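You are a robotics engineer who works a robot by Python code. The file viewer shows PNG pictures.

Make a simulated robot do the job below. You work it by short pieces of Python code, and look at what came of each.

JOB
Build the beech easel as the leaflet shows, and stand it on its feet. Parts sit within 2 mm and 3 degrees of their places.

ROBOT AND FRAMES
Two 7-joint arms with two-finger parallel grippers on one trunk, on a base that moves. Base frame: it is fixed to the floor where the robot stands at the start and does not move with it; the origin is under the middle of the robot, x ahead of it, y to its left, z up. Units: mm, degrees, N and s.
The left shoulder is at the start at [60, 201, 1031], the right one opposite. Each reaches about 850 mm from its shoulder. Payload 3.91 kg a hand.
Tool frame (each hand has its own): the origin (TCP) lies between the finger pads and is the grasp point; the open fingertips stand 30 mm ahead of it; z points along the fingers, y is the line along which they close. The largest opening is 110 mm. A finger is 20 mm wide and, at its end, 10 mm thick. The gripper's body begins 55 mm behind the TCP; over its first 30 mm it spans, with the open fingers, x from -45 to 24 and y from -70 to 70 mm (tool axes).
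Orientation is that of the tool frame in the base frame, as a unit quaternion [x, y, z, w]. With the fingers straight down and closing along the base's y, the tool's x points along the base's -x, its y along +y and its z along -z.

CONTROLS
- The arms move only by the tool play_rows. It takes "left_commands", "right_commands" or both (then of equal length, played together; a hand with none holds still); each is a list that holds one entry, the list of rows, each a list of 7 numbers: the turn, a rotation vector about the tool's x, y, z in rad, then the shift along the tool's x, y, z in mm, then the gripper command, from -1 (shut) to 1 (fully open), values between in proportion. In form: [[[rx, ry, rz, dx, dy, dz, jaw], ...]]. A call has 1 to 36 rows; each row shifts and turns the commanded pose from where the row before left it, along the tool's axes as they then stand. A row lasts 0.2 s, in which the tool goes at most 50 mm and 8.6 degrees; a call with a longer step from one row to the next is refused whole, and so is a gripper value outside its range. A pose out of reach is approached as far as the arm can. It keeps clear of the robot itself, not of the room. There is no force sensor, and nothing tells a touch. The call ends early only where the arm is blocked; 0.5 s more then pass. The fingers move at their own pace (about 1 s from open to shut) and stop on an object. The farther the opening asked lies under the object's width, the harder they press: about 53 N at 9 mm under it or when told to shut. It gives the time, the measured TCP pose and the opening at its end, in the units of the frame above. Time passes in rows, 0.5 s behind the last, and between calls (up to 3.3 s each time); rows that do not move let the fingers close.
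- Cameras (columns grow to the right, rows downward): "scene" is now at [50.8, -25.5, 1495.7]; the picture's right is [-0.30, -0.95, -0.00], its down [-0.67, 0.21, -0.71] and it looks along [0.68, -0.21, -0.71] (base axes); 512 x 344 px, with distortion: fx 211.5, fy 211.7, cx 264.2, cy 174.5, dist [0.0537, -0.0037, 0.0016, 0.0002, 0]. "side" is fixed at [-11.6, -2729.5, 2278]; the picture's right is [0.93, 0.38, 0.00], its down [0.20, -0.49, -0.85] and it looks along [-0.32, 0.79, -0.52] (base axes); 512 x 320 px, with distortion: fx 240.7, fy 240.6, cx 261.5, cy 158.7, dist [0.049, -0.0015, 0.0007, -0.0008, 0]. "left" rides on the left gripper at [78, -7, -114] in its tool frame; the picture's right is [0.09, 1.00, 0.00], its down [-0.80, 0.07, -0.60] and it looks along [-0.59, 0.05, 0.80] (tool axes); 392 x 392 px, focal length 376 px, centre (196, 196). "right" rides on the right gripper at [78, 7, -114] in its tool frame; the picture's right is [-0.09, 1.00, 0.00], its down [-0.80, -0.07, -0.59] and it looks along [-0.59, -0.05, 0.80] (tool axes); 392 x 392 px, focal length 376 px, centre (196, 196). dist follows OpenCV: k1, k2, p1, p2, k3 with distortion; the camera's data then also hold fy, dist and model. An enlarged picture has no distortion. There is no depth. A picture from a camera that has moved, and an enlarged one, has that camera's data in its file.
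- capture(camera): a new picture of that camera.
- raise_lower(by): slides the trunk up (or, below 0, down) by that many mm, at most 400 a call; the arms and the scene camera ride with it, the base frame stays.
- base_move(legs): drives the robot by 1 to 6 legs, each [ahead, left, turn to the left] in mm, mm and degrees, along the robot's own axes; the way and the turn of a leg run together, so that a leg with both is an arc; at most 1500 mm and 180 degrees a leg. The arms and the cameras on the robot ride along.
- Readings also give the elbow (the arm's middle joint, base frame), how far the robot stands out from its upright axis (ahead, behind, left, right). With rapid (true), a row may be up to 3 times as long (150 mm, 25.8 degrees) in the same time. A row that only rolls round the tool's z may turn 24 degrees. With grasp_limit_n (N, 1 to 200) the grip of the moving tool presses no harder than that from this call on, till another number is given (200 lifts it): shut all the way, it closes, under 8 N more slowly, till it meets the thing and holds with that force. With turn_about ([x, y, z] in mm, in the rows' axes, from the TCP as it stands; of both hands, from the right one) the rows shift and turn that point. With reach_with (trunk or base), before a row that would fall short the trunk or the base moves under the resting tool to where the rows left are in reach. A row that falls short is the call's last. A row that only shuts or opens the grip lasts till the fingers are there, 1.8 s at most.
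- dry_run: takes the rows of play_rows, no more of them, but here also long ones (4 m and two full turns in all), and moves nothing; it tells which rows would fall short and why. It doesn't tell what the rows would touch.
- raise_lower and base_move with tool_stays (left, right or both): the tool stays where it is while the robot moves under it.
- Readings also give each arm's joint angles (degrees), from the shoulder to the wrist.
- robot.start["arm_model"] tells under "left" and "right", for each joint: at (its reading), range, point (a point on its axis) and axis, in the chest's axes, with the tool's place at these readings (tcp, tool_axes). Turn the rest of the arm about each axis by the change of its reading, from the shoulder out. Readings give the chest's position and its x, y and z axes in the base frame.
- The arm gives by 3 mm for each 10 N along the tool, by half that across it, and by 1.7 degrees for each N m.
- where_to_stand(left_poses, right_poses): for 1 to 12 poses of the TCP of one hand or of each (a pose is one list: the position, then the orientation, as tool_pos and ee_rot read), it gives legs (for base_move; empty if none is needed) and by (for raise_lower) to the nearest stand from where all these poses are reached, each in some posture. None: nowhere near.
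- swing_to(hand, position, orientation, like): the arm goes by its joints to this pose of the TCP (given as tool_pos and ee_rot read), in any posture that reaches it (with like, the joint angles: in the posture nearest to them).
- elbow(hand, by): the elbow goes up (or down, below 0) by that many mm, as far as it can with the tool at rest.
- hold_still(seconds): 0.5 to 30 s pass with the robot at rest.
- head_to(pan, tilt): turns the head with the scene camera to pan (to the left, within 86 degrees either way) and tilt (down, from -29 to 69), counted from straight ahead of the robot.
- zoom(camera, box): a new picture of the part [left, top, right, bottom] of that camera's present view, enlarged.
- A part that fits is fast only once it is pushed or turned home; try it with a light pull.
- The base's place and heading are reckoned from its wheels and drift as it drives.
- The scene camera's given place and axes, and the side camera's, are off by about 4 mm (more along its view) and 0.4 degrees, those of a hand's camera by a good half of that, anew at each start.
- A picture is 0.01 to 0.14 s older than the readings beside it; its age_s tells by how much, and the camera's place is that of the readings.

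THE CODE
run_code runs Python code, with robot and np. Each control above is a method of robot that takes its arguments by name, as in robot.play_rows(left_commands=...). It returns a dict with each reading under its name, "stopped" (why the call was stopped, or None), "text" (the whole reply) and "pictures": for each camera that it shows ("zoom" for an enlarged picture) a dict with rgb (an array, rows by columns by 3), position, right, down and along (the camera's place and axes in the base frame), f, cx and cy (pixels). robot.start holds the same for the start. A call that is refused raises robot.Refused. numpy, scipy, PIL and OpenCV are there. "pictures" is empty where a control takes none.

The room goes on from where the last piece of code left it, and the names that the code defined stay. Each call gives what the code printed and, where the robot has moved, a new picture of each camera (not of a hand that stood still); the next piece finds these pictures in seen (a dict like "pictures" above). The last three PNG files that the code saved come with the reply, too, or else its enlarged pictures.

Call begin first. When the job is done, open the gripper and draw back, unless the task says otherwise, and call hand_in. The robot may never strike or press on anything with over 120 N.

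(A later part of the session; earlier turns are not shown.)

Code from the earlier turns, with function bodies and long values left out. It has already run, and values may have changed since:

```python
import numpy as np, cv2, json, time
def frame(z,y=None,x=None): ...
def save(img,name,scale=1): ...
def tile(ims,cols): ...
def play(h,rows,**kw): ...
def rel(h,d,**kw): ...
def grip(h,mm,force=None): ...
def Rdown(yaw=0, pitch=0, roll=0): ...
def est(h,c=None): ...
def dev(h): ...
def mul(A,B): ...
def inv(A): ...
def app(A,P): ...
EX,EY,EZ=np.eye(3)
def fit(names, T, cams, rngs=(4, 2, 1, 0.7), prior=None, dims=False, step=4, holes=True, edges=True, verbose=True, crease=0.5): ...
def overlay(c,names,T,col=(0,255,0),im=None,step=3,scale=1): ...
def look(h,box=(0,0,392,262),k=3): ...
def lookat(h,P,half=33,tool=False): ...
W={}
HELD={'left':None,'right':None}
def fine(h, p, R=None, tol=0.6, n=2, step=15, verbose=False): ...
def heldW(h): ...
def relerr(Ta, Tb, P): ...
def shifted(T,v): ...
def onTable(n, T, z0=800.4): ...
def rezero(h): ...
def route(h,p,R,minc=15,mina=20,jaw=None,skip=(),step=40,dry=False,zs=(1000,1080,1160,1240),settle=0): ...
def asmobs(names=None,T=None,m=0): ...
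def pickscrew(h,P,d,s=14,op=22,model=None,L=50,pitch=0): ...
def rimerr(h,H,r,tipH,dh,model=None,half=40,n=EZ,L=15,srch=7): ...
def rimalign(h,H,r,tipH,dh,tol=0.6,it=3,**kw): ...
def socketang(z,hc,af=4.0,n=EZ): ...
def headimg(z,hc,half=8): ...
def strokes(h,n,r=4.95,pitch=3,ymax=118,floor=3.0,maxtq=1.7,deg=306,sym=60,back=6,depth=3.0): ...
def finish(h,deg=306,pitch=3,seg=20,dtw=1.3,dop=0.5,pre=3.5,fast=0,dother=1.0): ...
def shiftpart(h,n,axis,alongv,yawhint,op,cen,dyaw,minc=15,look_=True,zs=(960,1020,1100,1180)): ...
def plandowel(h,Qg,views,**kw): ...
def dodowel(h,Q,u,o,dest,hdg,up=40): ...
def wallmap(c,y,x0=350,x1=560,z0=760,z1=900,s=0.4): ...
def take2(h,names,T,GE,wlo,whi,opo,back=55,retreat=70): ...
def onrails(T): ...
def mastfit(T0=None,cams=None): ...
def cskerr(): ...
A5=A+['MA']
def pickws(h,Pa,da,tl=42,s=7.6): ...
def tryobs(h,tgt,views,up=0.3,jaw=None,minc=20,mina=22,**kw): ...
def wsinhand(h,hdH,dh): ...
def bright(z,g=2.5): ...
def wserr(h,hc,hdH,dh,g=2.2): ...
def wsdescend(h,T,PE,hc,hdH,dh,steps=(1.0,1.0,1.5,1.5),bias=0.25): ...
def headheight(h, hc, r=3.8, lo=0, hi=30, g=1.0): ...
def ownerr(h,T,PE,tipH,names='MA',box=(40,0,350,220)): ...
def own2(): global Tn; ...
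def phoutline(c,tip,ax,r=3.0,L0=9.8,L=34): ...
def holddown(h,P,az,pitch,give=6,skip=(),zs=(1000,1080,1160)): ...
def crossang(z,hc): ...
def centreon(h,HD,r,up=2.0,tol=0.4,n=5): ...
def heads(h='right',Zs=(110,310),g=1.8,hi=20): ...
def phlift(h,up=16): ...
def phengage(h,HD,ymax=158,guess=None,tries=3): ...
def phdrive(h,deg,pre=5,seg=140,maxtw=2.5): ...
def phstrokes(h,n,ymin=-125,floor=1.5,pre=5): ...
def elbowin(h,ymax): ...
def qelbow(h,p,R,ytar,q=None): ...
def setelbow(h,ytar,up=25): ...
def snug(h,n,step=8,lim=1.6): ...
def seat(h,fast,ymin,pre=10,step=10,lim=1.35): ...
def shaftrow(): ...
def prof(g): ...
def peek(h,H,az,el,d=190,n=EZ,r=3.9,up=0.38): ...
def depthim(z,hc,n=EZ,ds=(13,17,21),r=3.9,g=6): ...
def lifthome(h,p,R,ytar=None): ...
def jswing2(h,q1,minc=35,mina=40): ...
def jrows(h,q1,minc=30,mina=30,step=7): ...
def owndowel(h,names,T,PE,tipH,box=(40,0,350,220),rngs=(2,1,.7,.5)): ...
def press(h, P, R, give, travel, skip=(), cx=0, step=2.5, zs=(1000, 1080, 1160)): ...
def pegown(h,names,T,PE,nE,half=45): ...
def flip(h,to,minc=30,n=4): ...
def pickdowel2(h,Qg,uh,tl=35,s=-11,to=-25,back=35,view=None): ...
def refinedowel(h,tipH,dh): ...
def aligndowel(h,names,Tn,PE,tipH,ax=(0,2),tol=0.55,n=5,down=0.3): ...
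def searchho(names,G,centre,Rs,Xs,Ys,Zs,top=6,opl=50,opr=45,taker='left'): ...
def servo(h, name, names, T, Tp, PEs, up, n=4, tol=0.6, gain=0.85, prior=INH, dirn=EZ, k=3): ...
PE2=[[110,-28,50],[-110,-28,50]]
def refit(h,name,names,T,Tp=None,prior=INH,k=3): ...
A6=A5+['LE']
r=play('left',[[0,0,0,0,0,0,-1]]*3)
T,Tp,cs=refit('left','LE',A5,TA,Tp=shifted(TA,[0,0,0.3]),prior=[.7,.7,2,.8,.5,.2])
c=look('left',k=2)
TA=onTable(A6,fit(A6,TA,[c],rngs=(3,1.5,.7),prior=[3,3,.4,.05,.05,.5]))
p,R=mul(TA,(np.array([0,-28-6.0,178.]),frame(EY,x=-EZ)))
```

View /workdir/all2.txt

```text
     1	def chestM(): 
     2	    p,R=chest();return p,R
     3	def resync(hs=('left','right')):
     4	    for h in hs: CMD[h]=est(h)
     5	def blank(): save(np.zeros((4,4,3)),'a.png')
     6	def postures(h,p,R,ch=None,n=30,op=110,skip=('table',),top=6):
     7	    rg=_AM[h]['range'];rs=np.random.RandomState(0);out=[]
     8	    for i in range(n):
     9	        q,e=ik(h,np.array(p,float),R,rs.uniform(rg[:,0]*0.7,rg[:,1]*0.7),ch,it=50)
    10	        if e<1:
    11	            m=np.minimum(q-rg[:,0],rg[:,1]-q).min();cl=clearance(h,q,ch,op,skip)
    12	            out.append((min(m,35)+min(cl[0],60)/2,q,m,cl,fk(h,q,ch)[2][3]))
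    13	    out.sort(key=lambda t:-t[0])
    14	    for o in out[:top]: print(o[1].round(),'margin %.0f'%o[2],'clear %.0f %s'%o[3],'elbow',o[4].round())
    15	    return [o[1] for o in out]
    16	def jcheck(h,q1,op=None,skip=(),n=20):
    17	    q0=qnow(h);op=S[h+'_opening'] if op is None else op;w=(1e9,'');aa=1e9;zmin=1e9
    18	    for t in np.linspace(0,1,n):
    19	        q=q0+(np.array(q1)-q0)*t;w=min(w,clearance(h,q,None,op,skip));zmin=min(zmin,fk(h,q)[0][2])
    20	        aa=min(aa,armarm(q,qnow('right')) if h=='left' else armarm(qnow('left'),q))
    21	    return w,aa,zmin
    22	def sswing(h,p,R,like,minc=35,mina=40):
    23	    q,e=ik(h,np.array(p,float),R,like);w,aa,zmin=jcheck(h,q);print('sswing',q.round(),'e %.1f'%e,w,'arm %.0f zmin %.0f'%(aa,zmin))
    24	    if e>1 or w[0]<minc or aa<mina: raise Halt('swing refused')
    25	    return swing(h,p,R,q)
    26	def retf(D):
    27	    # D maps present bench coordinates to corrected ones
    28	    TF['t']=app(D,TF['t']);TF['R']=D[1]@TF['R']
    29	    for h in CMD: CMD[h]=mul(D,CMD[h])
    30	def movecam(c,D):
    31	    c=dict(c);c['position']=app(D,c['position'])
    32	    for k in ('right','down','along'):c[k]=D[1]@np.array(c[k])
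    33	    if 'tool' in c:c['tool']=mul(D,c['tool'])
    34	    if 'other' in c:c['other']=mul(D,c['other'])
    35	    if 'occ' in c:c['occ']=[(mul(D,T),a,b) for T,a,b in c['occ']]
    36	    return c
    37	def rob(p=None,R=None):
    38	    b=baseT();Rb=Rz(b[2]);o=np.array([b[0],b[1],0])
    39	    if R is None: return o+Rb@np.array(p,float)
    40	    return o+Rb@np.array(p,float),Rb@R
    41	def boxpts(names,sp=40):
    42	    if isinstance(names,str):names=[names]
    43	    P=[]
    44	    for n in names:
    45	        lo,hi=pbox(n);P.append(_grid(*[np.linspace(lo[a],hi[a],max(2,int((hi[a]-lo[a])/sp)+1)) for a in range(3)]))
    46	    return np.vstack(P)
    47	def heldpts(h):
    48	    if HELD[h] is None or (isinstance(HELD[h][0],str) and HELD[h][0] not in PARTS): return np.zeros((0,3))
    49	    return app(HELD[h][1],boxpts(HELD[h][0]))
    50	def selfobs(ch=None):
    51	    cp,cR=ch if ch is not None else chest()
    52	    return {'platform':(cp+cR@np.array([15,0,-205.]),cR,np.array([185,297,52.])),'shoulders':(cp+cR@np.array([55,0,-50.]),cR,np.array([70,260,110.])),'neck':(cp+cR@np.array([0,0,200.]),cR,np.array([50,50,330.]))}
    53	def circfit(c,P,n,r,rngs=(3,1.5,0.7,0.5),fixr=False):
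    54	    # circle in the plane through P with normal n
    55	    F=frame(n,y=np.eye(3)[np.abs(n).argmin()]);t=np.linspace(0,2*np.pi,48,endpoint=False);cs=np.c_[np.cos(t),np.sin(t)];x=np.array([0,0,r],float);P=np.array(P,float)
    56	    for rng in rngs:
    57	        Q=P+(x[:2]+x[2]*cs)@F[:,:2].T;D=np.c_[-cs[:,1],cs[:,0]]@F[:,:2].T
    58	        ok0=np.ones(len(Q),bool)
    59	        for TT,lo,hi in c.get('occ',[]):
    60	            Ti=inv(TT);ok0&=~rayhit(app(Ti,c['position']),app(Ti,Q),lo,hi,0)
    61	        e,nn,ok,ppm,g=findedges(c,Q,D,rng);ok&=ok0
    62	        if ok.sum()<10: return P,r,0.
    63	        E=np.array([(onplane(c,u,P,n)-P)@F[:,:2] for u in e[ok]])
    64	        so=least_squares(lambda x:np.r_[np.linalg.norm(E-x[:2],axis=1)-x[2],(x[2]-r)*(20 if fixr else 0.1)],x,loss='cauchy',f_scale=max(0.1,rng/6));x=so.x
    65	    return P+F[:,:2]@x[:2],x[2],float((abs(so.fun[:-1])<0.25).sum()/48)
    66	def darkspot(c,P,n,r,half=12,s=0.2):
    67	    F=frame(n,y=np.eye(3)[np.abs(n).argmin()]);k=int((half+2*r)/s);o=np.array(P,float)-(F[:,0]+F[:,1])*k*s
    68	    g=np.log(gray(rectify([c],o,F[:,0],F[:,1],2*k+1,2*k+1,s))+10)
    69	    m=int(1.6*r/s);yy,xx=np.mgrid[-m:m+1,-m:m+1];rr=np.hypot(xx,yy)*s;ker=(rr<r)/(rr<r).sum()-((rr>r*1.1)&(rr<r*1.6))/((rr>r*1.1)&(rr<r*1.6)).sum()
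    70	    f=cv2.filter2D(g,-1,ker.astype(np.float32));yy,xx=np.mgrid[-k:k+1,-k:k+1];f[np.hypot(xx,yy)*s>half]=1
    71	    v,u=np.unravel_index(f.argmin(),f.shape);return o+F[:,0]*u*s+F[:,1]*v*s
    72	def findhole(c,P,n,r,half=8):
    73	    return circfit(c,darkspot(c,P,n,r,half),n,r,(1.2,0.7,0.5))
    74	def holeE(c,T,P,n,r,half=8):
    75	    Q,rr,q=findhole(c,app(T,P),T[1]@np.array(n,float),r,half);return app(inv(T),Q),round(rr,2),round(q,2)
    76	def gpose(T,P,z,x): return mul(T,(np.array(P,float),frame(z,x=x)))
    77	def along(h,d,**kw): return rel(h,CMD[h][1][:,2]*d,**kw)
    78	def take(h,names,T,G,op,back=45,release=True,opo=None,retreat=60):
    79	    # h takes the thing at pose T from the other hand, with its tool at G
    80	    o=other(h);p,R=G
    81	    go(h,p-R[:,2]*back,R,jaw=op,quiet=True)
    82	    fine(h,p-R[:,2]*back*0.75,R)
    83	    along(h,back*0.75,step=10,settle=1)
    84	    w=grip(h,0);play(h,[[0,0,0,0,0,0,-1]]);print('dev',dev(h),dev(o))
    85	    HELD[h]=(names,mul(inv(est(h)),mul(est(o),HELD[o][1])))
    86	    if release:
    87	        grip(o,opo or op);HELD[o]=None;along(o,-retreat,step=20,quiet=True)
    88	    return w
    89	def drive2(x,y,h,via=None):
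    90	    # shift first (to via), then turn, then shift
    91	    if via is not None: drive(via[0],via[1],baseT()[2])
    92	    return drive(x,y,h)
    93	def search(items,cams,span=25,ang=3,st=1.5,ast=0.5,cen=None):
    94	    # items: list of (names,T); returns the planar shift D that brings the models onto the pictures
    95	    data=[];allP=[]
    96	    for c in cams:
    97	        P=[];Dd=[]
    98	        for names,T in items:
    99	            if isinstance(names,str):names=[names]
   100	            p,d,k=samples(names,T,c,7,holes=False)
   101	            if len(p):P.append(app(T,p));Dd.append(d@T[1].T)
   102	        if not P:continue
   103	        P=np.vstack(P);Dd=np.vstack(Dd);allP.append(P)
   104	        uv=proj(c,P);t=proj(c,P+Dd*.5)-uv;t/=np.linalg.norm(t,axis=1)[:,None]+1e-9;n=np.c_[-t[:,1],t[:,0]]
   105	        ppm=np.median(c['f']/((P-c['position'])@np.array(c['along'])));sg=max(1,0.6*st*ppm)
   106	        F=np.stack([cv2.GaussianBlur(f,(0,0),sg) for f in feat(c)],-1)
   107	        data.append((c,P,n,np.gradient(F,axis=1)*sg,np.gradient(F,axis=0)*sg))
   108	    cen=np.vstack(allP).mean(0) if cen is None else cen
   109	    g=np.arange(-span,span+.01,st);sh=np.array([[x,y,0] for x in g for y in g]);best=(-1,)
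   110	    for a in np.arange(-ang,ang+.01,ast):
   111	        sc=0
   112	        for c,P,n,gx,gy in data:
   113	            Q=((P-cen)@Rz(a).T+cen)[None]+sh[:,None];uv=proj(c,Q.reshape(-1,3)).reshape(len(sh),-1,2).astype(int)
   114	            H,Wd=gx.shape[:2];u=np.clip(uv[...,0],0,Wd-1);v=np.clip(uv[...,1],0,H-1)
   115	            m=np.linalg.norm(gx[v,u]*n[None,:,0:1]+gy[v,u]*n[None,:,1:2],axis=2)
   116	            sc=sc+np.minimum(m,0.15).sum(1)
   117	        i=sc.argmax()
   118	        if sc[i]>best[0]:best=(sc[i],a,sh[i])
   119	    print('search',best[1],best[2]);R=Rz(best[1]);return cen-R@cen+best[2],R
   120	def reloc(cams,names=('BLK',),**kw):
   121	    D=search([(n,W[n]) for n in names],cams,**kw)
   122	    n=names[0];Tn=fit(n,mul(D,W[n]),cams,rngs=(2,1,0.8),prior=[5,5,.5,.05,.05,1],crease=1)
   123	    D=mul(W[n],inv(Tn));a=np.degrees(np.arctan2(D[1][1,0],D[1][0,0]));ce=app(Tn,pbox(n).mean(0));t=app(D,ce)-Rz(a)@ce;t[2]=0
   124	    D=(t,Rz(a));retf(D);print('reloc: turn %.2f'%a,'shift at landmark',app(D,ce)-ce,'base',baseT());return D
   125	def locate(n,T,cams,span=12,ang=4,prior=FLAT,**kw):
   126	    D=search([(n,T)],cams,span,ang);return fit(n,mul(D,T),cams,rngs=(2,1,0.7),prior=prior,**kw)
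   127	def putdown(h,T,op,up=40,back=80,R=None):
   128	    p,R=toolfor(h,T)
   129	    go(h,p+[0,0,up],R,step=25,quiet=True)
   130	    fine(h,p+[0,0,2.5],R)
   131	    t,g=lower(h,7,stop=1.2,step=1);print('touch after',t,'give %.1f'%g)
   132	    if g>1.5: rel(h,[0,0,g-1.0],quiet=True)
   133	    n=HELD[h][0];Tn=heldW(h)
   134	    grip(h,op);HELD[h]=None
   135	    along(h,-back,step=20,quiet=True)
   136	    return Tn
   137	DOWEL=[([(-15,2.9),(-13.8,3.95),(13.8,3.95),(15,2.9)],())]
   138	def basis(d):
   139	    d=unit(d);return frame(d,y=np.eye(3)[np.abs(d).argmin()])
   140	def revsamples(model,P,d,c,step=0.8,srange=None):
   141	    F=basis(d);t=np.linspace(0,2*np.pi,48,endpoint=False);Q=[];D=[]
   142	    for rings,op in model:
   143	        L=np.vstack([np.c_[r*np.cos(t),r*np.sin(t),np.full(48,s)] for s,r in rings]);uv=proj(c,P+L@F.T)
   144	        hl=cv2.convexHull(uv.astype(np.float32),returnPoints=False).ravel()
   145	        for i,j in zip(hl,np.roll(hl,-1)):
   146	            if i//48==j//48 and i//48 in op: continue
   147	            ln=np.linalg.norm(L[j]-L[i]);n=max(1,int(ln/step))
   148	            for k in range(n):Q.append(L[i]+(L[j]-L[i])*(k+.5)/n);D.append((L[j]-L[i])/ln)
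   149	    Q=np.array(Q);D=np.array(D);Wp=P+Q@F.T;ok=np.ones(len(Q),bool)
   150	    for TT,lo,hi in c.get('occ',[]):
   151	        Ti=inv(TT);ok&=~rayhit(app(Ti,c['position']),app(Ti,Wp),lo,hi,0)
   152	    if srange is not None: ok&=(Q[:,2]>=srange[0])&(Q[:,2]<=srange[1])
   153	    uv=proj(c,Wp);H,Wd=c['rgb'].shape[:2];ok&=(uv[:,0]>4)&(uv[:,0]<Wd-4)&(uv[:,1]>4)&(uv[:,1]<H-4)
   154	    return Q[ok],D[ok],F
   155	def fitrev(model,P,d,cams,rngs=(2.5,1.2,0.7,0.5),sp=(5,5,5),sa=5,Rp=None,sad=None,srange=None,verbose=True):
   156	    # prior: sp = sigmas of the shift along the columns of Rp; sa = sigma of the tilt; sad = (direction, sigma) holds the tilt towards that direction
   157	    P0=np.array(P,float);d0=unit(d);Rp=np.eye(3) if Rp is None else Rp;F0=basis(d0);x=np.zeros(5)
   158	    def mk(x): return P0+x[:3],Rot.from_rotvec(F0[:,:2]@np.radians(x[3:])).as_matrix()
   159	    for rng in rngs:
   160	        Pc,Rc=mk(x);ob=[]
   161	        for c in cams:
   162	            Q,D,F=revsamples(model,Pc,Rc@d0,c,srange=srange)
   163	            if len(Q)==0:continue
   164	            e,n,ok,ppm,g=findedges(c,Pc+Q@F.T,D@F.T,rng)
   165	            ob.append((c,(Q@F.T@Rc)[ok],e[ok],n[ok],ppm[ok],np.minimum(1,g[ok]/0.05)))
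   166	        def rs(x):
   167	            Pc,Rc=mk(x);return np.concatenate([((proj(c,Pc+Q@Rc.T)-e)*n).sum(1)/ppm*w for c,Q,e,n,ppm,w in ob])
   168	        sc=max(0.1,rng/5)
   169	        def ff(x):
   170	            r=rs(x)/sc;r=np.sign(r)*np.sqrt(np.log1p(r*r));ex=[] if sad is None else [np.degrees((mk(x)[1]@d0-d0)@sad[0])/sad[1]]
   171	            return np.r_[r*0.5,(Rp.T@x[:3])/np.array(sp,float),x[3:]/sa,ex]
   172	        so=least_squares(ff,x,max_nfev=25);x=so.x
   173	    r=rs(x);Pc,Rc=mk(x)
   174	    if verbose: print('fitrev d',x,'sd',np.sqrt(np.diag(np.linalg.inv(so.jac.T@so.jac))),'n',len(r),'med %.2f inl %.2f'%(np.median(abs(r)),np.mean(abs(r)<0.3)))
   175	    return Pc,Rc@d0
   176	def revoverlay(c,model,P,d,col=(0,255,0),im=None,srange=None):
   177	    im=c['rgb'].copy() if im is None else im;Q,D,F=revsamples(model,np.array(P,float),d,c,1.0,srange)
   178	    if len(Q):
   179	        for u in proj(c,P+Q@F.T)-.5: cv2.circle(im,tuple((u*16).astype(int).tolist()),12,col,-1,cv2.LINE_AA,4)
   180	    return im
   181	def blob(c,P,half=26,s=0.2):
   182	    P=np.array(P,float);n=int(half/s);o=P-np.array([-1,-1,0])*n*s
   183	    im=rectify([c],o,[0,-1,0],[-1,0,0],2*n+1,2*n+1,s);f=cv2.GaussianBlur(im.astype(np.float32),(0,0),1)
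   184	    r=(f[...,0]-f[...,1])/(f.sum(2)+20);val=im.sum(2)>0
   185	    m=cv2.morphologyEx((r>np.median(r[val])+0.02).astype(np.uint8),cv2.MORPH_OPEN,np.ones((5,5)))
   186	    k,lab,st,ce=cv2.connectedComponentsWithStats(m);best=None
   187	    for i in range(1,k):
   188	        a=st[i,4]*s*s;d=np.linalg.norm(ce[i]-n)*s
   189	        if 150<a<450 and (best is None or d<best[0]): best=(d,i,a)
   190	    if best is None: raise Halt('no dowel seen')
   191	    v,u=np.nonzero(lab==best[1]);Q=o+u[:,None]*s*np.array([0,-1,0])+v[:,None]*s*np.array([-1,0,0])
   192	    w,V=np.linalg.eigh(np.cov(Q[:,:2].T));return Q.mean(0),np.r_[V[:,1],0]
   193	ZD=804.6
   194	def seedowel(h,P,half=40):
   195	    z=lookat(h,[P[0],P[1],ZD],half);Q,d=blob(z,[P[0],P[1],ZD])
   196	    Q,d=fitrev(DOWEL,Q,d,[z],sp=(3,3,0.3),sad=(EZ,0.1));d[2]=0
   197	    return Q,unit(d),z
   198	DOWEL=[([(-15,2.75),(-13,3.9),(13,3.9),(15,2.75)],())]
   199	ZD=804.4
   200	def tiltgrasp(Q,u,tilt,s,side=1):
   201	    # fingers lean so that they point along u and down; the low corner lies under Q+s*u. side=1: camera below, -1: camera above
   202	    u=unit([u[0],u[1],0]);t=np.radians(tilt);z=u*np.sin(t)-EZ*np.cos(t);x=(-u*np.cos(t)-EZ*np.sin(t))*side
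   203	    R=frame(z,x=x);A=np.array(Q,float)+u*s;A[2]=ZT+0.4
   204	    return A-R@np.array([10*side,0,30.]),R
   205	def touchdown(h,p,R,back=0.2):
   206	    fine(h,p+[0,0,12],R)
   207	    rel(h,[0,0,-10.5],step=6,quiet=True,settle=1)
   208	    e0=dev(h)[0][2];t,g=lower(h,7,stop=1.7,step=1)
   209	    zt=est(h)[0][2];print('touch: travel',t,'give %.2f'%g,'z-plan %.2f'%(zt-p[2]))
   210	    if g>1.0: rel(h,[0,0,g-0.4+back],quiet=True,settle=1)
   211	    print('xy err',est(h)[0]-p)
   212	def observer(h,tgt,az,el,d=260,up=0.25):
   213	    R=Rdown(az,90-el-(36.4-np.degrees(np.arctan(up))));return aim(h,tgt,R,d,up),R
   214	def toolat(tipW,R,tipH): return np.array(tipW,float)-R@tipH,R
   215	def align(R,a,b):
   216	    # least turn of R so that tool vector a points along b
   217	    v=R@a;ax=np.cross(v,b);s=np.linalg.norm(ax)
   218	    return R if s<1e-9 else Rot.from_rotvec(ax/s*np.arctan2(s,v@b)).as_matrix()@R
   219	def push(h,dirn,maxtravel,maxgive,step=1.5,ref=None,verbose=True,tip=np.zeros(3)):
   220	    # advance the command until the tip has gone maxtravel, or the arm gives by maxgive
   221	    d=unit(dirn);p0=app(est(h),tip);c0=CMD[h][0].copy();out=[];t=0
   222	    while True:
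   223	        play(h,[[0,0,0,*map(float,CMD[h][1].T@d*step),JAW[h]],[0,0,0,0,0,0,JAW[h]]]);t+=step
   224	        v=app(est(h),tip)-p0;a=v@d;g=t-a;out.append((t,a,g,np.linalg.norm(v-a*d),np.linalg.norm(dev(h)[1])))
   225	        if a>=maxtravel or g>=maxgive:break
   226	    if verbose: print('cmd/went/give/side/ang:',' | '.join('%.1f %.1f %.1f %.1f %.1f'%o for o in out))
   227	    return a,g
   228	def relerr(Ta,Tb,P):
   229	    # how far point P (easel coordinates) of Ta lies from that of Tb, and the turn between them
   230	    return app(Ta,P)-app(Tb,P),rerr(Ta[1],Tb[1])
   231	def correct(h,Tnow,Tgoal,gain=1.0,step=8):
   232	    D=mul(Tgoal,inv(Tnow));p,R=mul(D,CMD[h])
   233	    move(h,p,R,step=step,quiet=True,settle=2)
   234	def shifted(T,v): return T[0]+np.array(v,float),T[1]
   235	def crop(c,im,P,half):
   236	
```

View /workdir/all3.txt

```text
     1	    u,v=proj(c,P).astype(int);H,Wd=im.shape[:2];return im[max(0,v-half):min(H,v+half),max(0,u-half):min(Wd,u+half)]
     2	CH0=(np.zeros(3),np.eye(3))
     3	def fkfeat(h,q):
     4	    p,R,pts,ax=fk(h,q,CH0);cols=[]
     5	    for i in range(7):
     6	        a=ax[i];e1=unit(np.cross(a,(ax[i+1] if i<6 else R[:,0])));e2=np.cross(a,e1)
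     7	        for w in (a,e1,e2): cols.append(np.r_[np.cross(w,p-pts[i])*np.radians(0.15),w*0.15])
     8	        for w in (e1,e2): cols.append(np.r_[w*0.7,0,0,0])
     9	    for w in np.eye(3): cols.append(np.r_[w*2,0,0,0]);cols.append(np.r_[R@w*1.0,0,0,0])
    10	    ms=[(2.0,(pts[1]+pts[3])/2,1),(1.8,(pts[3]+pts[5])/2,3),(1.8,(pts[5]+p)/2,6)]
    11	    for i in range(1,6):
    12	        tq=sum(np.cross(c-pts[i],[0,0,-9.8*m])@ax[i] for m,c,k in ms if k>=i)/1000
    13	        cols.append(np.r_[np.cross(ax[i],p-pts[i])*np.radians(0.02),ax[i]*0.02]*tq)
    14	    return np.array(cols).T
    15	FKN={'left':[0,None,None,None],'right':[0,None,None,None]}
    16	try: PEGS
    17	except NameError: PEGS={k:[] for k in PARTS}
    18	def allsamples(names,T,c,step=4,others=(),holes=True):
    19	    P,D,K=samples(names,T,c,step,holes);w=np.array([0.3 if k[4] else 1. for k in K])
    20	    if len(P): w=w*np.where(app(T,P)[:,2]<ZT+3,0.3,1)
    21	    for n in names:
    22	        for ce,no,ht in PEGS.get(n,[]):
    23	            ce=np.array(ce,float);no=np.array(no,float)
    24	            if len(P):
    25	                keep=np.linalg.norm(P-ce,axis=1)>4.6;P,D,w=P[keep],D[keep],w[keep]
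    26	            Q,Dq,F=revsamples(DOWEL,app(T,ce+no*(ht-15)),T[1]@no,c,1.2,(15-ht+1.5,16))
    27	            if len(Q):
    28	                Qe=app(inv(T),app(T,ce+no*(ht-15))+Q@F.T);De=Dq@F.T@T[1];o=app(inv(T),c['position']);ok=np.ones(len(Qe),bool)
    29	                for m in names: ok&=~rayhit(o,Qe,*pbox(m))
    30	                P=np.vstack([P,Qe[ok]]);D=np.vstack([D,De[ok]]);w=np.r_[w,np.full(ok.sum(),0.8)]
    31	    if len(P):
    32	        Wp=app(T,P);ok=np.ones(len(P),bool)
    33	        for nn,TT in others:
    34	            Ti=inv(TT)
    35	            for m in nn: ok&=~rayhit(app(Ti,c['position']),app(Ti,Wp),*pbox(m))
    36	        P,D,w=P[ok],D[ok],w[ok]
    37	    return P,D,w
    38	def fitmulti(objs,cams,rngs=(3,1.5,0.8,0.6),cs=(0.7,0.08),step=4,verbose=True,holes=True):
    39	    # objs: (names,T,prior); every view may shift a little
    40	    objs=[([n] if isinstance(n,str) else list(n),T,np.array(p,float)) for n,T,p in objs];no=len(objs);nc=len(cams)
    41	    ces=[]
    42	    for n,T,p in objs:
    43	        al=np.vstack([pbox(m) for m in n]);ces.append(app(T,(al.min(0)+al.max(0))/2))
    44	    sg=np.concatenate([o[2] for o in objs]+[np.r_[[cs[0]]*3,[cs[1]]*3]]*nc);x=np.zeros(len(sg))
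    45	    def dl(v,ce):
    46	        R=Rot.from_rotvec(np.radians(v[3:])).as_matrix();return ce-R@ce+v[:3],R
    47	    def mk(x):
    48	        return [mul(dl(x[6*i:6*i+6],ces[i]),objs[i][1]) for i in range(no)],[dl(x[6*(no+j):6*(no+j)+6],cams[j]['position']) for j in range(nc)]
    49	    for c in cams: feat(c)
    50	    for rng in rngs:
    51	        Ts,Ds=mk(x);ob=[]
    52	        for j,c0 in enumerate(cams):
    53	            c=movecam(c0,Ds[j])
    54	            for i in range(no):
    55	                P,D,w=allsamples(objs[i][0],Ts[i],c,step,[(objs[k][0],Ts[k]) for k in range(no) if k!=i],holes)
    56	                if len(P)==0:continue
    57	                e,n,ok,ppm,g=findedges(c,app(Ts[i],P),D@Ts[i][1].T,rng)
    58	                ob.append((j,i,P[ok],e[ok],n[ok],ppm[ok],(w*np.minimum(1,g/0.06))[ok]))
    59	        CR=[camR(c) for c in cams]
    60	        def rs(x):
    61	            Ts,Ds=mk(x);r=[]
    62	            for j,i,P,e,n,ppm,w in ob:
    63	                c=cams[j];Q=(app(mul(inv(Ds[j]),Ts[i]),P)-c['position'])@CR[j];uv=Q[:,:2]/Q[:,2:]*c['f']+[c['cx'],c['cy']]
    64	                r.append(((uv-e)*n).sum(1)/ppm*w)
    65	            return r
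    66	        sc=max(0.12,rng/5)
    67	        def ff(x):
    68	            r=np.concatenate(rs(x))/sc;return np.r_[np.sign(r)*np.sqrt(np.log1p(r*r))*0.4,x/sg]
    69	        so=least_squares(ff,x,max_nfev=20);x=so.x
    70	    Ts,Ds=mk(x);r=rs(x)
    71	    if verbose:
    72	        for i in range(no):
    73	            rr=np.concatenate([a for a,o in zip(r,ob) if o[1]==i] or [np.zeros(1)]);print('  obj',objs[i][0],'d',x[6*i:6*i+6],'n',len(rr),'med %.2f inl %.2f'%(np.median(abs(rr)),np.mean(abs(rr)<0.35)))
    74	        print('  cams',[x[6*(no+j):6*(no+j)+6].round(2).tolist() for j in range(nc)])
    75	    return Ts,[movecam(c,D) for c,D in zip(cams,Ds)]
    76	def show(c,objs,scale=1):
    77	    im=c['rgb'].copy();cols=[(0,255,0),(0,255,255),(255,255,0),(255,0,255)];objs=[([n] if isinstance(n,str) else list(n),T) for n,T,*_ in objs]
    78	    for i,(n,T) in enumerate(objs):
    79	        P,D,w=allsamples(n,T,c,3,[o for k,o in enumerate(objs) if k!=i])
    80	        if len(P):
    81	            for u in proj(c,app(T,P))-.5: cv2.circle(im,tuple((u*16).astype(int).tolist()),14,cols[i%4],-1,cv2.LINE_AA,4)
    82	    return im if scale==1 else cv2.resize(im,None,fx=scale,fy=scale,interpolation=cv2.INTER_AREA)
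    83	ONT=[2,2,.6,.08,.08,1]
    84	INH=[1.5,1.5,1.5,.8,.8,.8]
    85	RB=1.5
    86	def onTable(n,T,z0=800.4):
    87	    R=T[1].copy();k=np.abs(R[2]).argmax();R=align(R,np.eye(3)[k]*np.sign(R[2,k]),EZ);names=[n] if isinstance(n,str) else n
    88	    al=np.vstack([pbox(m) for m in names]);ce=(al.min(0)+al.max(0))/2;t=app(T,ce)-R@ce
    89	    t[2]+=z0-app((t,R),boxpts(names))[:,2].min();return t,R
    90	ONT=[2,2,.25,.05,.05,1]
    91	def jswing(h,q1,n=2,minc=35,mina=40):
    92	    q0=qnow(h);q1=np.array(q1,float);w,aa,zmin=jcheck(h,q1,n=30);print('jswing',w,'arm %.0f zmin %.0f'%(aa,zmin))
    93	    if w[0]<minc or aa<mina: raise Halt('jswing refused')
    94	    for i in range(1,n+1):
    95	        q=q0+(q1-q0)*i/n;p,R=fk(h,q)[:2];swing(h,p,R,q)
    96	SCREW=[([(0,4.85),(0.4,4.85),(2.5,3.3)],(2,)),([(2.6,3.3),(13.3,3.3)],(0,1)),([(15,2.85),(45,2.85)],(0,1)),([(46.5,2.5),(50,1.15)],(0,))]
    97	def seescrew(h,Hd,u,model=None,z0=805.2,dz=-0.035,half=58,L=50,span=8,ang=9):
    98	    model=model or SCREW;Hd=np.array([Hd[0],Hd[1],z0]);u=unit([u[0],u[1],0]);u=unit(u+[0,0,dz])
    99	    z=lookat(h,Hd+u*L/2,half);best=(-1,)
   100	    for a in np.arange(-ang,ang+.1,1.5):
   101	        d=Rz(a)@u;P=Hd+(u-d)*L/2;Q,D,F=revsamples(model,P,d,z,0.8);wt=np.where((Q[:,2]>0.29*L)&(Q[:,2]<0.91*L),0.25,1.)
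   102	        sh,sc=shiftsearch(z,P+Q@F.T,D@F.T,wt,EX,EY,span,0.25)
   103	        if sc>best[0]:best=(sc,P+sh,d)
   104	    P,d=fitrev(model,best[1],best[2],[z],rngs=(1,.7,.5),sp=(1,1,0.2),sad=(EZ,0.2));return P,d,z
   105	def closeon(h):
   106	    grip(h,0,force=7);grip(h,0,force=200);play(h,[[0,0,0,0,0,0,-1]]*2);return S[h+'_opening']
   107	def inhand(h,P,d):
   108	    Ti=inv(est(h));a=app(Ti,P);b=Ti[1]@d;a[1]=0;b[1]=0;return a,unit(b)
   109	def findcirc(c,P,n,r,half=5,s=0.1):
   110	    F=basis(n);k=int((half+r+1)/s);o=np.array(P,float)-(F[:,0]+F[:,1])*k*s
   111	    im=rectify([c],o,F[:,0],F[:,1],2*k+1,2*k+1,s);f=np.stack([cv2.GaussianBlur(x,(0,0),1.5) for x in feat({'rgb':im})],-1)
   112	    gx=np.gradient(f,axis=1);gy=np.gradient(f,axis=0);m=int(half/s);sc=np.zeros((2*m+1,2*m+1))
   113	    for t in np.linspace(0,2*np.pi,60,endpoint=False):
   114	        du,dv=int(round(r/s*np.cos(t))),int(round(r/s*np.sin(t)));sl=(slice(k+dv-m,k+dv+m+1),slice(k+du-m,k+du+m+1))
   115	        a=np.linalg.norm(gx[sl]*np.cos(t)+gy[sl]*np.sin(t),axis=2);b=np.linalg.norm(-gx[sl]*np.sin(t)+gy[sl]*np.cos(t),axis=2)
   116	        sc+=np.clip(a-b,0,0.04)
   117	    v,u=np.unravel_index(sc.argmax(),sc.shape)
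   118	    return circfit(c,o+F[:,0]*(u-m+k)*s+F[:,1]*(v-m+k)*s,n,r,(0.6,0.4),fixr=True)
   119	DRV={}
   120	def drvR(yaw): return Rz(yaw)@align(Rdown(0),DRV['ax'],-EZ)
   121	def tipat(h,P,yaw,**kw):
   122	    R=drvR(yaw);return move(h,np.array(P,float)-R@DRV['tip'],R,quiet=True,**kw)
   123	def cmdtip(h): return app(CMD[h],DRV['tip'])
   124	def turn(h,y0,y1,dz=0,astep=8.0):
   125	    P=cmdtip(h);n=int(np.ceil(abs(y1-y0)/astep));rows=[];p0,R0=CMD[h]
   126	    for i in range(1,n+1):
   127	        R=drvR(y0+(y1-y0)*i/n);p=P+[0,0,dz*i/n]-R@DRV['tip'];rows+=mkrows(p0,R0,p,R,JAW[h],n=1);p0,R0=p,R
   128	    play(h,rows,**({'rapid':True} if astep>8.5 else {}))
   129	def centre(h,HD,r,up=7,n=3,tol=0.3):
   130	    # bring the bit over the head; returns the head and the last picture
   131	    for i in range(n):
   132	        z=lookat(h,HD,33);hc,rr,q=findcirc(z,HD,EZ,r);e=hc-app(z['tool'],DRV['tip']);print('  head',hc,'q %.2f'%q,'head-tip',e)
   133	        if q<0.45: raise Halt('head not found')
   134	        HD=hc
   135	        if np.linalg.norm(e[:2])<tol and i>0 or np.linalg.norm(e[:2])<tol*0.7:break
   136	        rel(h,[e[0],e[1],(e[2]+up) if i==0 else 0],quiet=True,settle=2)
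   137	    return HD,z
   138	def tipnow(h): return app(est(h),DRV['tip'])
   139	def engage(h,HD,r,depth=3.0,tries=4):
   140	    for t in range(tries):
   141	        play(h,[[0,0,0,0,0,0,JAW[h]]]*2);e0=rezero(h)
   142	        z=lookat(h,HD,33);tp,sc=seetip(z);dt=tp-DRV['tip']
   143	        if sc>0.17: DRV.update(tip=tp,ax=unit(tp))
   144	        DRV['im']=tipimg(z);hc,rr,q=findcirc(z,HD,EZ,r,half=4);e=hc-app(z['tool'],DRV['tip'])
   145	        if q<0.4: DRV['z']=z;raise Halt('head not found')
   146	        P=cmdtip(h)+e+[0,0,2.0];tipat(h,P,DRV['yaw'],step=3,settle=1)
   147	        for i in range(4):
   148	            z=lookat(h,HD,33);hc,rr,q=findcirc(z,HD,EZ,r,half=4);e=hc-app(z['tool'],DRV['tip'])
   149	            if q<0.4: DRV['z']=z;raise Halt('head not found')
   150	            if np.linalg.norm(e[:2])<0.45:break
   151	            rel(h,[e[0]*0.7,e[1]*0.7,0],quiet=True,settle=1)
   152	        HD=hc;move(h,CMD[h][0]+[0,0,e[2]-depth-2.5],step=2,quiet=True,settle=2)
   153	        d=HD[2]-tipnow(h)[2];w=0
   154	        if d<depth-1.0:
   155	            w=1;y=DRV['yaw'];P=cmdtip(h)
   156	            for k,(dx,dy,da) in enumerate([(1,0,6),(0,1,0),(-1,0,-6),(0,-1,0),(0,0,0)]):tipat(h,P+[dx*1.2,dy*1.2,0],y+da)
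   157	            play(h,[[0,0,0,0,0,0,JAW[h]]]);d=HD[2]-tipnow(h)[2]
   158	        print('   engage try',t,'off',e0,'dtip',dt[:2],'sc %.2f'%sc,'n',i,'e',e[:2],'wiggle',w,'depth %.1f'%d)
   159	        if d>=depth-1.2: return HD
   160	        rel(h,[0,0,dev(h)[0][2]+d+9],quiet=True)
   161	    raise Halt('not engaged')
   162	def drivein(h,deg,pitch,pre=3.5,seg=100,maxtq=1.0,verbose=False):
   163	    y=DRV['yaw'];rel(h,[0,0,dev(h)[0][2]-pre],quiet=True);z0=tipnow(h)[2];done=0;a0=DRV.get('a0',0)
   164	    while done<deg-1e-6:
   165	        s=min(seg,deg-done);turn(h,y,y-s,dz=-pitch*s/360+min(0,dev(h)[0][2]-pre)*0.7,astep=15 if seg>30 else 5);y-=s;done+=s;DRV['yaw']=y
   166	        e,a=dev(h);ao=dev(other(h))[1]
   167	        if verbose:print('    yaw',y,'tipz %.1f'%tipnow(h)[2],'give %.1f'%e[2],'twist %.2f other %.2f'%(a[2],ao[2]))
   168	        if a[2]>maxtq*1.7:break
   169	    print('  turned',done,'sank %.1f'%(z0-tipnow(h)[2]),'tip',tipnow(h),'give %.1f'%e[2],'twist %.2f other %.2f'%(a[2],ao[2]),'J7',qnow(h)[6])
   170	    return done
   171	def windback(h,deg,depth=3.0):
   172	    HD=tipnow(h)+[0,0,depth];e,a=dev(h)
   173	    if a[2]>0.3: turn(h,DRV['yaw'],DRV['yaw']+a[2]);DRV['yaw']+=a[2]
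   174	    rel(h,[0,0,e[2]+depth+9.5],step=5,quiet=True)
   175	    turn(h,DRV['yaw'],DRV['yaw']+deg,astep=23);DRV['yaw']+=deg
   176	    return HD
   177	def hexoutline(c,tip,ax,af=4.0,L=14):
   178	    F=frame(ax,x=EX);t=np.radians(30+60*np.arange(6));ring=np.c_[np.cos(t),np.sin(t),0*t]*af/np.sqrt(3)
   179	    V=np.vstack([ring,ring+[0,0,-L]])@F.T+tip;hl=cv2.convexHull(proj(c,V).astype(np.float32),returnPoints=False).ravel();P=[];D=[];Wt=[]
   180	    for i,j in zip(hl,np.roll(hl,-1)):
   181	        if i>=6 and j>=6:continue
   182	        for k in np.linspace(.15,.85,8):P.append(V[i]+(V[j]-V[i])*k);D.append(unit(V[j]-V[i]));Wt.append(1.0 if (i<6 and j<6) else 0.8)
   183	    return np.array(P),np.array(D),np.array(Wt)
   184	def shiftsearch(c,P,D,Wt,e1,e2,half,s=0.06):
   185	    uv=proj(c,P);t=proj(c,P+D*.3)-uv;t/=np.linalg.norm(t,axis=1)[:,None];n=np.c_[-t[:,1],t[:,0]]
   186	    F=np.moveaxis(feat(c),0,-1);gx=np.gradient(F,axis=1);gy=np.gradient(F,axis=0);g=np.arange(-half,half+.001,s)
   187	    sh=np.array([a*e1+b*e2 for a in g for b in g]);U=proj(c,(P[None]+sh[:,None]).reshape(-1,3)).reshape(len(sh),-1,2).astype(int)
   188	    u=np.clip(U[...,0],0,F.shape[1]-1);v=np.clip(U[...,1],0,F.shape[0]-1)
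   189	    a=np.linalg.norm(gx[v,u]*n[None,:,0:1]+gy[v,u]*n[None,:,1:2],axis=2);b=np.linalg.norm(gx[v,u]*t[None,:,0:1]+gy[v,u]*t[None,:,1:2],axis=2)
   190	    sc=(np.sqrt(np.clip(a-b,0,0.15))*Wt).sum(1)/Wt.sum();i=sc.argmax();return sh[i],sc[i]
   191	def seetip(z):
   192	    c=intool(z);P,D,Wt=DRV.get('outline',hexoutline)(c,DRV['tip'],DRV['ax']);sh,sc=shiftsearch(c,P,D,Wt,EX,EY,2.2)
   193	    return DRV['tip']+sh,sc
   194	def tipimg(z):
   195	    c=intool(z);im=z['rgb'].copy();P,D,Wt=DRV.get('outline',hexoutline)(c,DRV['tip'],DRV['ax'])
   196	    for u in proj(c,P)-.5: cv2.circle(im,tuple((u*16).astype(int).tolist()),10,(0,255,0),-1,cv2.LINE_AA,4)
   197	    return im[96:296,96:296]
   198	def rezero(h):
   199	    p,R=est(h);e=p-CMD[h][0];CMD[h]=(CMD[h][0]+e*0.8,CMD[h][1]);return e
   200	def stowdriver(h,hole,yaw=-5,skip=('tools','block')):
   201	    R=drvR(yaw);P=np.array(hole,float)
   202	    go(h,P+[0,0,12]-R@DRV['tip'],R,step=20,quiet=True,skip=skip,settle=2);rezero(h)
   203	    z=lookat(h,P,33);hc,rr,q=findcirc(z,P,EZ,5.4,half=7);e=hc-app(z['tool'],DRV['tip']);print('block hole',hc,q,e)
   204	    if q<0.4: raise Halt('hole not found')
   205	    rel(h,[e[0],e[1],0],quiet=True,settle=1);rel(h,[0,0,e[2]-10],step=6,quiet=True,settle=1)
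   206	    if dev(h)[0][2]>3: raise Halt('blocked at the mouth')
   207	    rel(h,[0,0,-44],step=11,quiet=True,settle=1);print(dev(h))
   208	    t,g=lower(h,14,stop=1.3,step=1.5);print('bottom',t,g,tipnow(h))
   209	    rel(h,[0,0,g-0.5],quiet=True);grip(h,52);HELD[h]=None;along(h,-75,step=15,quiet=True)
   210	def partobs(key,n,T,m=0):
   211	    lo,hi=pbox(n);OBS[key]=(app(T,(lo+hi)/2),T[1],(hi-lo)/2+m)
   212	def smallgrasp(Q,u,mode,skew,pitch,roll,side,s=0):
   213	    u=Rz(skew)@unit([u[0],u[1],0]);x=(u if mode=='side' else np.cross(EZ,u))*side
   214	    R=frame(-EZ,x=x)@Ry(-pitch)@Rx(roll);w=4 if mode=='side' else 15
   215	    pts=np.array([[a,b,30.] for a in (-10,10) for b in (-w-9,w+9)]);lo=(pts@R.T)[:,2].min()
   216	    cx=0 if abs(pitch)<3 else 10*np.sign(pitch)*min(1,abs(pitch)/25)
   217	    p=np.array(Q,float)+u*s-R@np.array([cx,0,30.]);p[2]=ZT+0.4-lo
   218	    return p,R
   219	def plansmall(h,Q,u,modes=('side','end'),skews=(0,-15,15,-28,28),pitches=(0,-15,15,-30,30),rolls=(0,-7,7),sides=(1,-1),q0=None,need=20,top=3,s=0):
   220	
```

View /workdir/all4.txt

```text
     1	    q0=qnow(h) if q0 is None else q0;out=[];rg=_AM[h]['range']
     2	    for mode in modes:
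     3	        for sk in (skews if mode=='side' else (0,)):
     4	            for sd in sides:
     5	                for pt in pitches:
     6	                    for rl in (rolls if mode=='side' else (0,)):
     7	                        p,R=smallgrasp(Q,u,mode,sk,pt,rl,sd,s);op=44 if mode=='end' else 22+abs(sk)*0.55
     8	                        f,b=handpts(h,op);P=app((p,R),np.vstack([f,b]));cl=min(boxsdf(P,*o).min() for k,o in OBS.items() if k!='table')
     9	                        if cl<6:continue
    10	                        out.append([min(cl,need)-abs(sk)*0.2-abs(pt)*0.08-abs(rl)*0.5-(3 if mode=='end' else 0),mode,sk,pt,rl,sd,op,p,R,cl])
    11	    out.sort(key=lambda t:-t[0]);res=[]
    12	    for o in out[:60]:
    13	        p,R=o[7],o[8];q,e=ik(h,p,R,q0,it=40)
    14	        if e>1:continue
    15	        q2,e2=ik(h,p+[0,0,90],R,q,it=20);m=min(np.minimum(q-rg[:,0],rg[:,1]-q).min(),np.minimum(q2-rg[:,0],rg[:,1]-q2).min());cl=clearance(h,q,None,o[6],('table',))
    16	        if e2>1 or m<8 or cl[0]<6:continue
    17	        res.append((o[0]-max(0,min(need,o[9])-cl[0])-np.abs(q-q0).max()*0.02,o,q,cl))
    18	        if len(res)>=12:break
    19	    res.sort(key=lambda t:-t[0])
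    20	    for sc,o,q,cl in res[:top]: print('  plan',o[1:7],'clear %.0f %s'%cl,q.round())
    21	    return res[0][1] if res else None
    22	def heading(v): return np.degrees(np.arctan2(v[1],v[0]))
    23	def wrap(a): return (a+180)%360-180
    24	def viewsmall(h,Q,R,ups=(110,140,170,80),jaw=None):
    25	    for d in ups:
    26	        try: return route(h,aim(h,Q,R,d+150,0.3),R,settle=2,jaw=jaw)
    27	        except Halt as e: last=e
    28	    raise last
    29	def grabsmall(h,p,R,op,up=40,minc=6):
    30	    go(h,p+[0,0,up],R,jaw=op,quiet=True,minc=minc);touchdown(h,p,R)
    31	    w=closeon(h);G=est(h);rel(h,[0,0,12],step=5,quiet=True);rel(h,[0,0,60],step=20,quiet=True);return w,G
    32	def dropsmall(h,G,Q,dest,dyaw,op=22,minc=15):
    33	    R=Rz(dyaw)@G[1];p=np.array([dest[0],dest[1],Q[2]])+Rz(dyaw)@(G[0]-Q)
    34	    route(h,p+[0,0,70],R,minc=minc);go(h,p+[0,0,14],R,step=20,quiet=True,minc=6,settle=1);rezero(h)
    35	    move(h,CMD[h][0]+(p+[0,0,2.0]-est(h)[0]),step=6,quiet=True,settle=1);t,g=lower(h,6,stop=1.1,step=1)
    36	    rel(h,[0,0,max(0,g-0.5)],quiet=True);grip(h,op);rel(h,[0,0,15],step=8,quiet=True);rel(h,[0,0,75],step=25,quiet=True)
    37	def slerp(R0,R1,t): return R0@Rot.from_rotvec(Rot.from_matrix(R0.T@R1).as_rotvec()*t).as_matrix()
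    38	def route(h,p,R,minc=15,mina=20,jaw=None,skip=(),step=40,dry=False,zs=(1000,1080,1160,1240),settle=0):
    39	    p=np.array(p,float);p0,R0=CMD[h];op=max(S[h+'_opening'],jaw or 0);c=[[(p,R)]];Rm=slerp(R0,R,.5)
    40	    rv=Rot.from_matrix(R0.T@R).as_rotvec();an=np.linalg.norm(rv)
    41	    alts=[Rm]+([R0@Rot.from_rotvec(rv/an*(an-2*np.pi)/2).as_matrix()] if an>1.6 else [])
    42	    for z in [None]+list(zs):
    43	        for Ra in alts:
    44	            a=p0.copy();b=p.copy()
    45	            if z is not None:
    46	                if z<min(p0[2],p[2])+10:continue
    47	                a[2]=max(z,p0[2]);b[2]=max(z,p[2])
    48	            for off in ([0,0,0],[-70,0,0],[-60,60,0],[-60,-60,0]):
    49	                c.append([(a,R0),((a+b)/2+off,Ra),(b,R),(p,R)])
    50	    q0=qnow(h);c0=clearance(h,q0,None,op,skip)[0];best=None
    51	    for path in c:
    52	        o=check(h,path,op=op,skip=skip,verbose=False);lim=min(minc,c0-2,clearance(h,o[-1][3],None,op,skip)[0]-2)
    53	        w=min(x[1] for x in o);ok=max(x[0] for x in o)<1.5 and w[0]>=max(lim,3) and min(x[2] for x in o)>=mina
    54	        if best is None or (max(x[0] for x in o)<1.5,w[0])>best[:2]:best=(max(x[0] for x in o)<1.5,w[0],w[1],min(x[2] for x in o))
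    55	        if ok:
    56	            if dry: return path,o[-1][3]
    57	            for k,(pp,RR) in enumerate(path):
    58	                if np.linalg.norm(pp-CMD[h][0])>0.5 or np.linalg.norm(rerr(RR,CMD[h][1]))>0.1 or jaw is not None: go(h,pp,RR,minc=2,mina=min(mina,10),skip=skip,quiet=True,step=step,settle=settle if k==len(path)-1 else 0,**({} if jaw is None else {'jaw':jaw}))
    59	            return
    60	    raise Halt('no route %s'%(best,))
    61	
```

```python
import inspect, os
txt=''
for i in range(39,60):
    try: txt+='#### lib%d\n'%i+open('/workdir/lib%d.py'%i).read()+'\n'
    except Exception as e: print(i,e)
print(len(txt))
open('/workdir/all5.txt','w').write(txt[:15000]);open('/workdir/all6.txt','w').write(txt[15000:30000]);open('/workdir/all7.txt','w').write(txt[30000:])
t0=open('/workdir/all0.txt').read();print(len(t0))
print(open('/workdir/notes.txt').read()[:3000])
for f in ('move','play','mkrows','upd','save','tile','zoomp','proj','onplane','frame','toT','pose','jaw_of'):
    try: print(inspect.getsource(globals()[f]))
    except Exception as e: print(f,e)
```

```text
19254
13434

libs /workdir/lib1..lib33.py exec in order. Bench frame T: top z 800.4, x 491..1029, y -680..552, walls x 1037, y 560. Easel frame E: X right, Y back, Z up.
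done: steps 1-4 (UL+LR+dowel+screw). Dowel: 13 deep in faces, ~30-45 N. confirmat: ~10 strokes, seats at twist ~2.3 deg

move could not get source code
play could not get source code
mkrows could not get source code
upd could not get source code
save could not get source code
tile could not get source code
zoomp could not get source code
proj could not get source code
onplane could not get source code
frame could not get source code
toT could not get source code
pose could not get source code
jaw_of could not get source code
at 3131 s; pictures: none, as the robot has not moved
```

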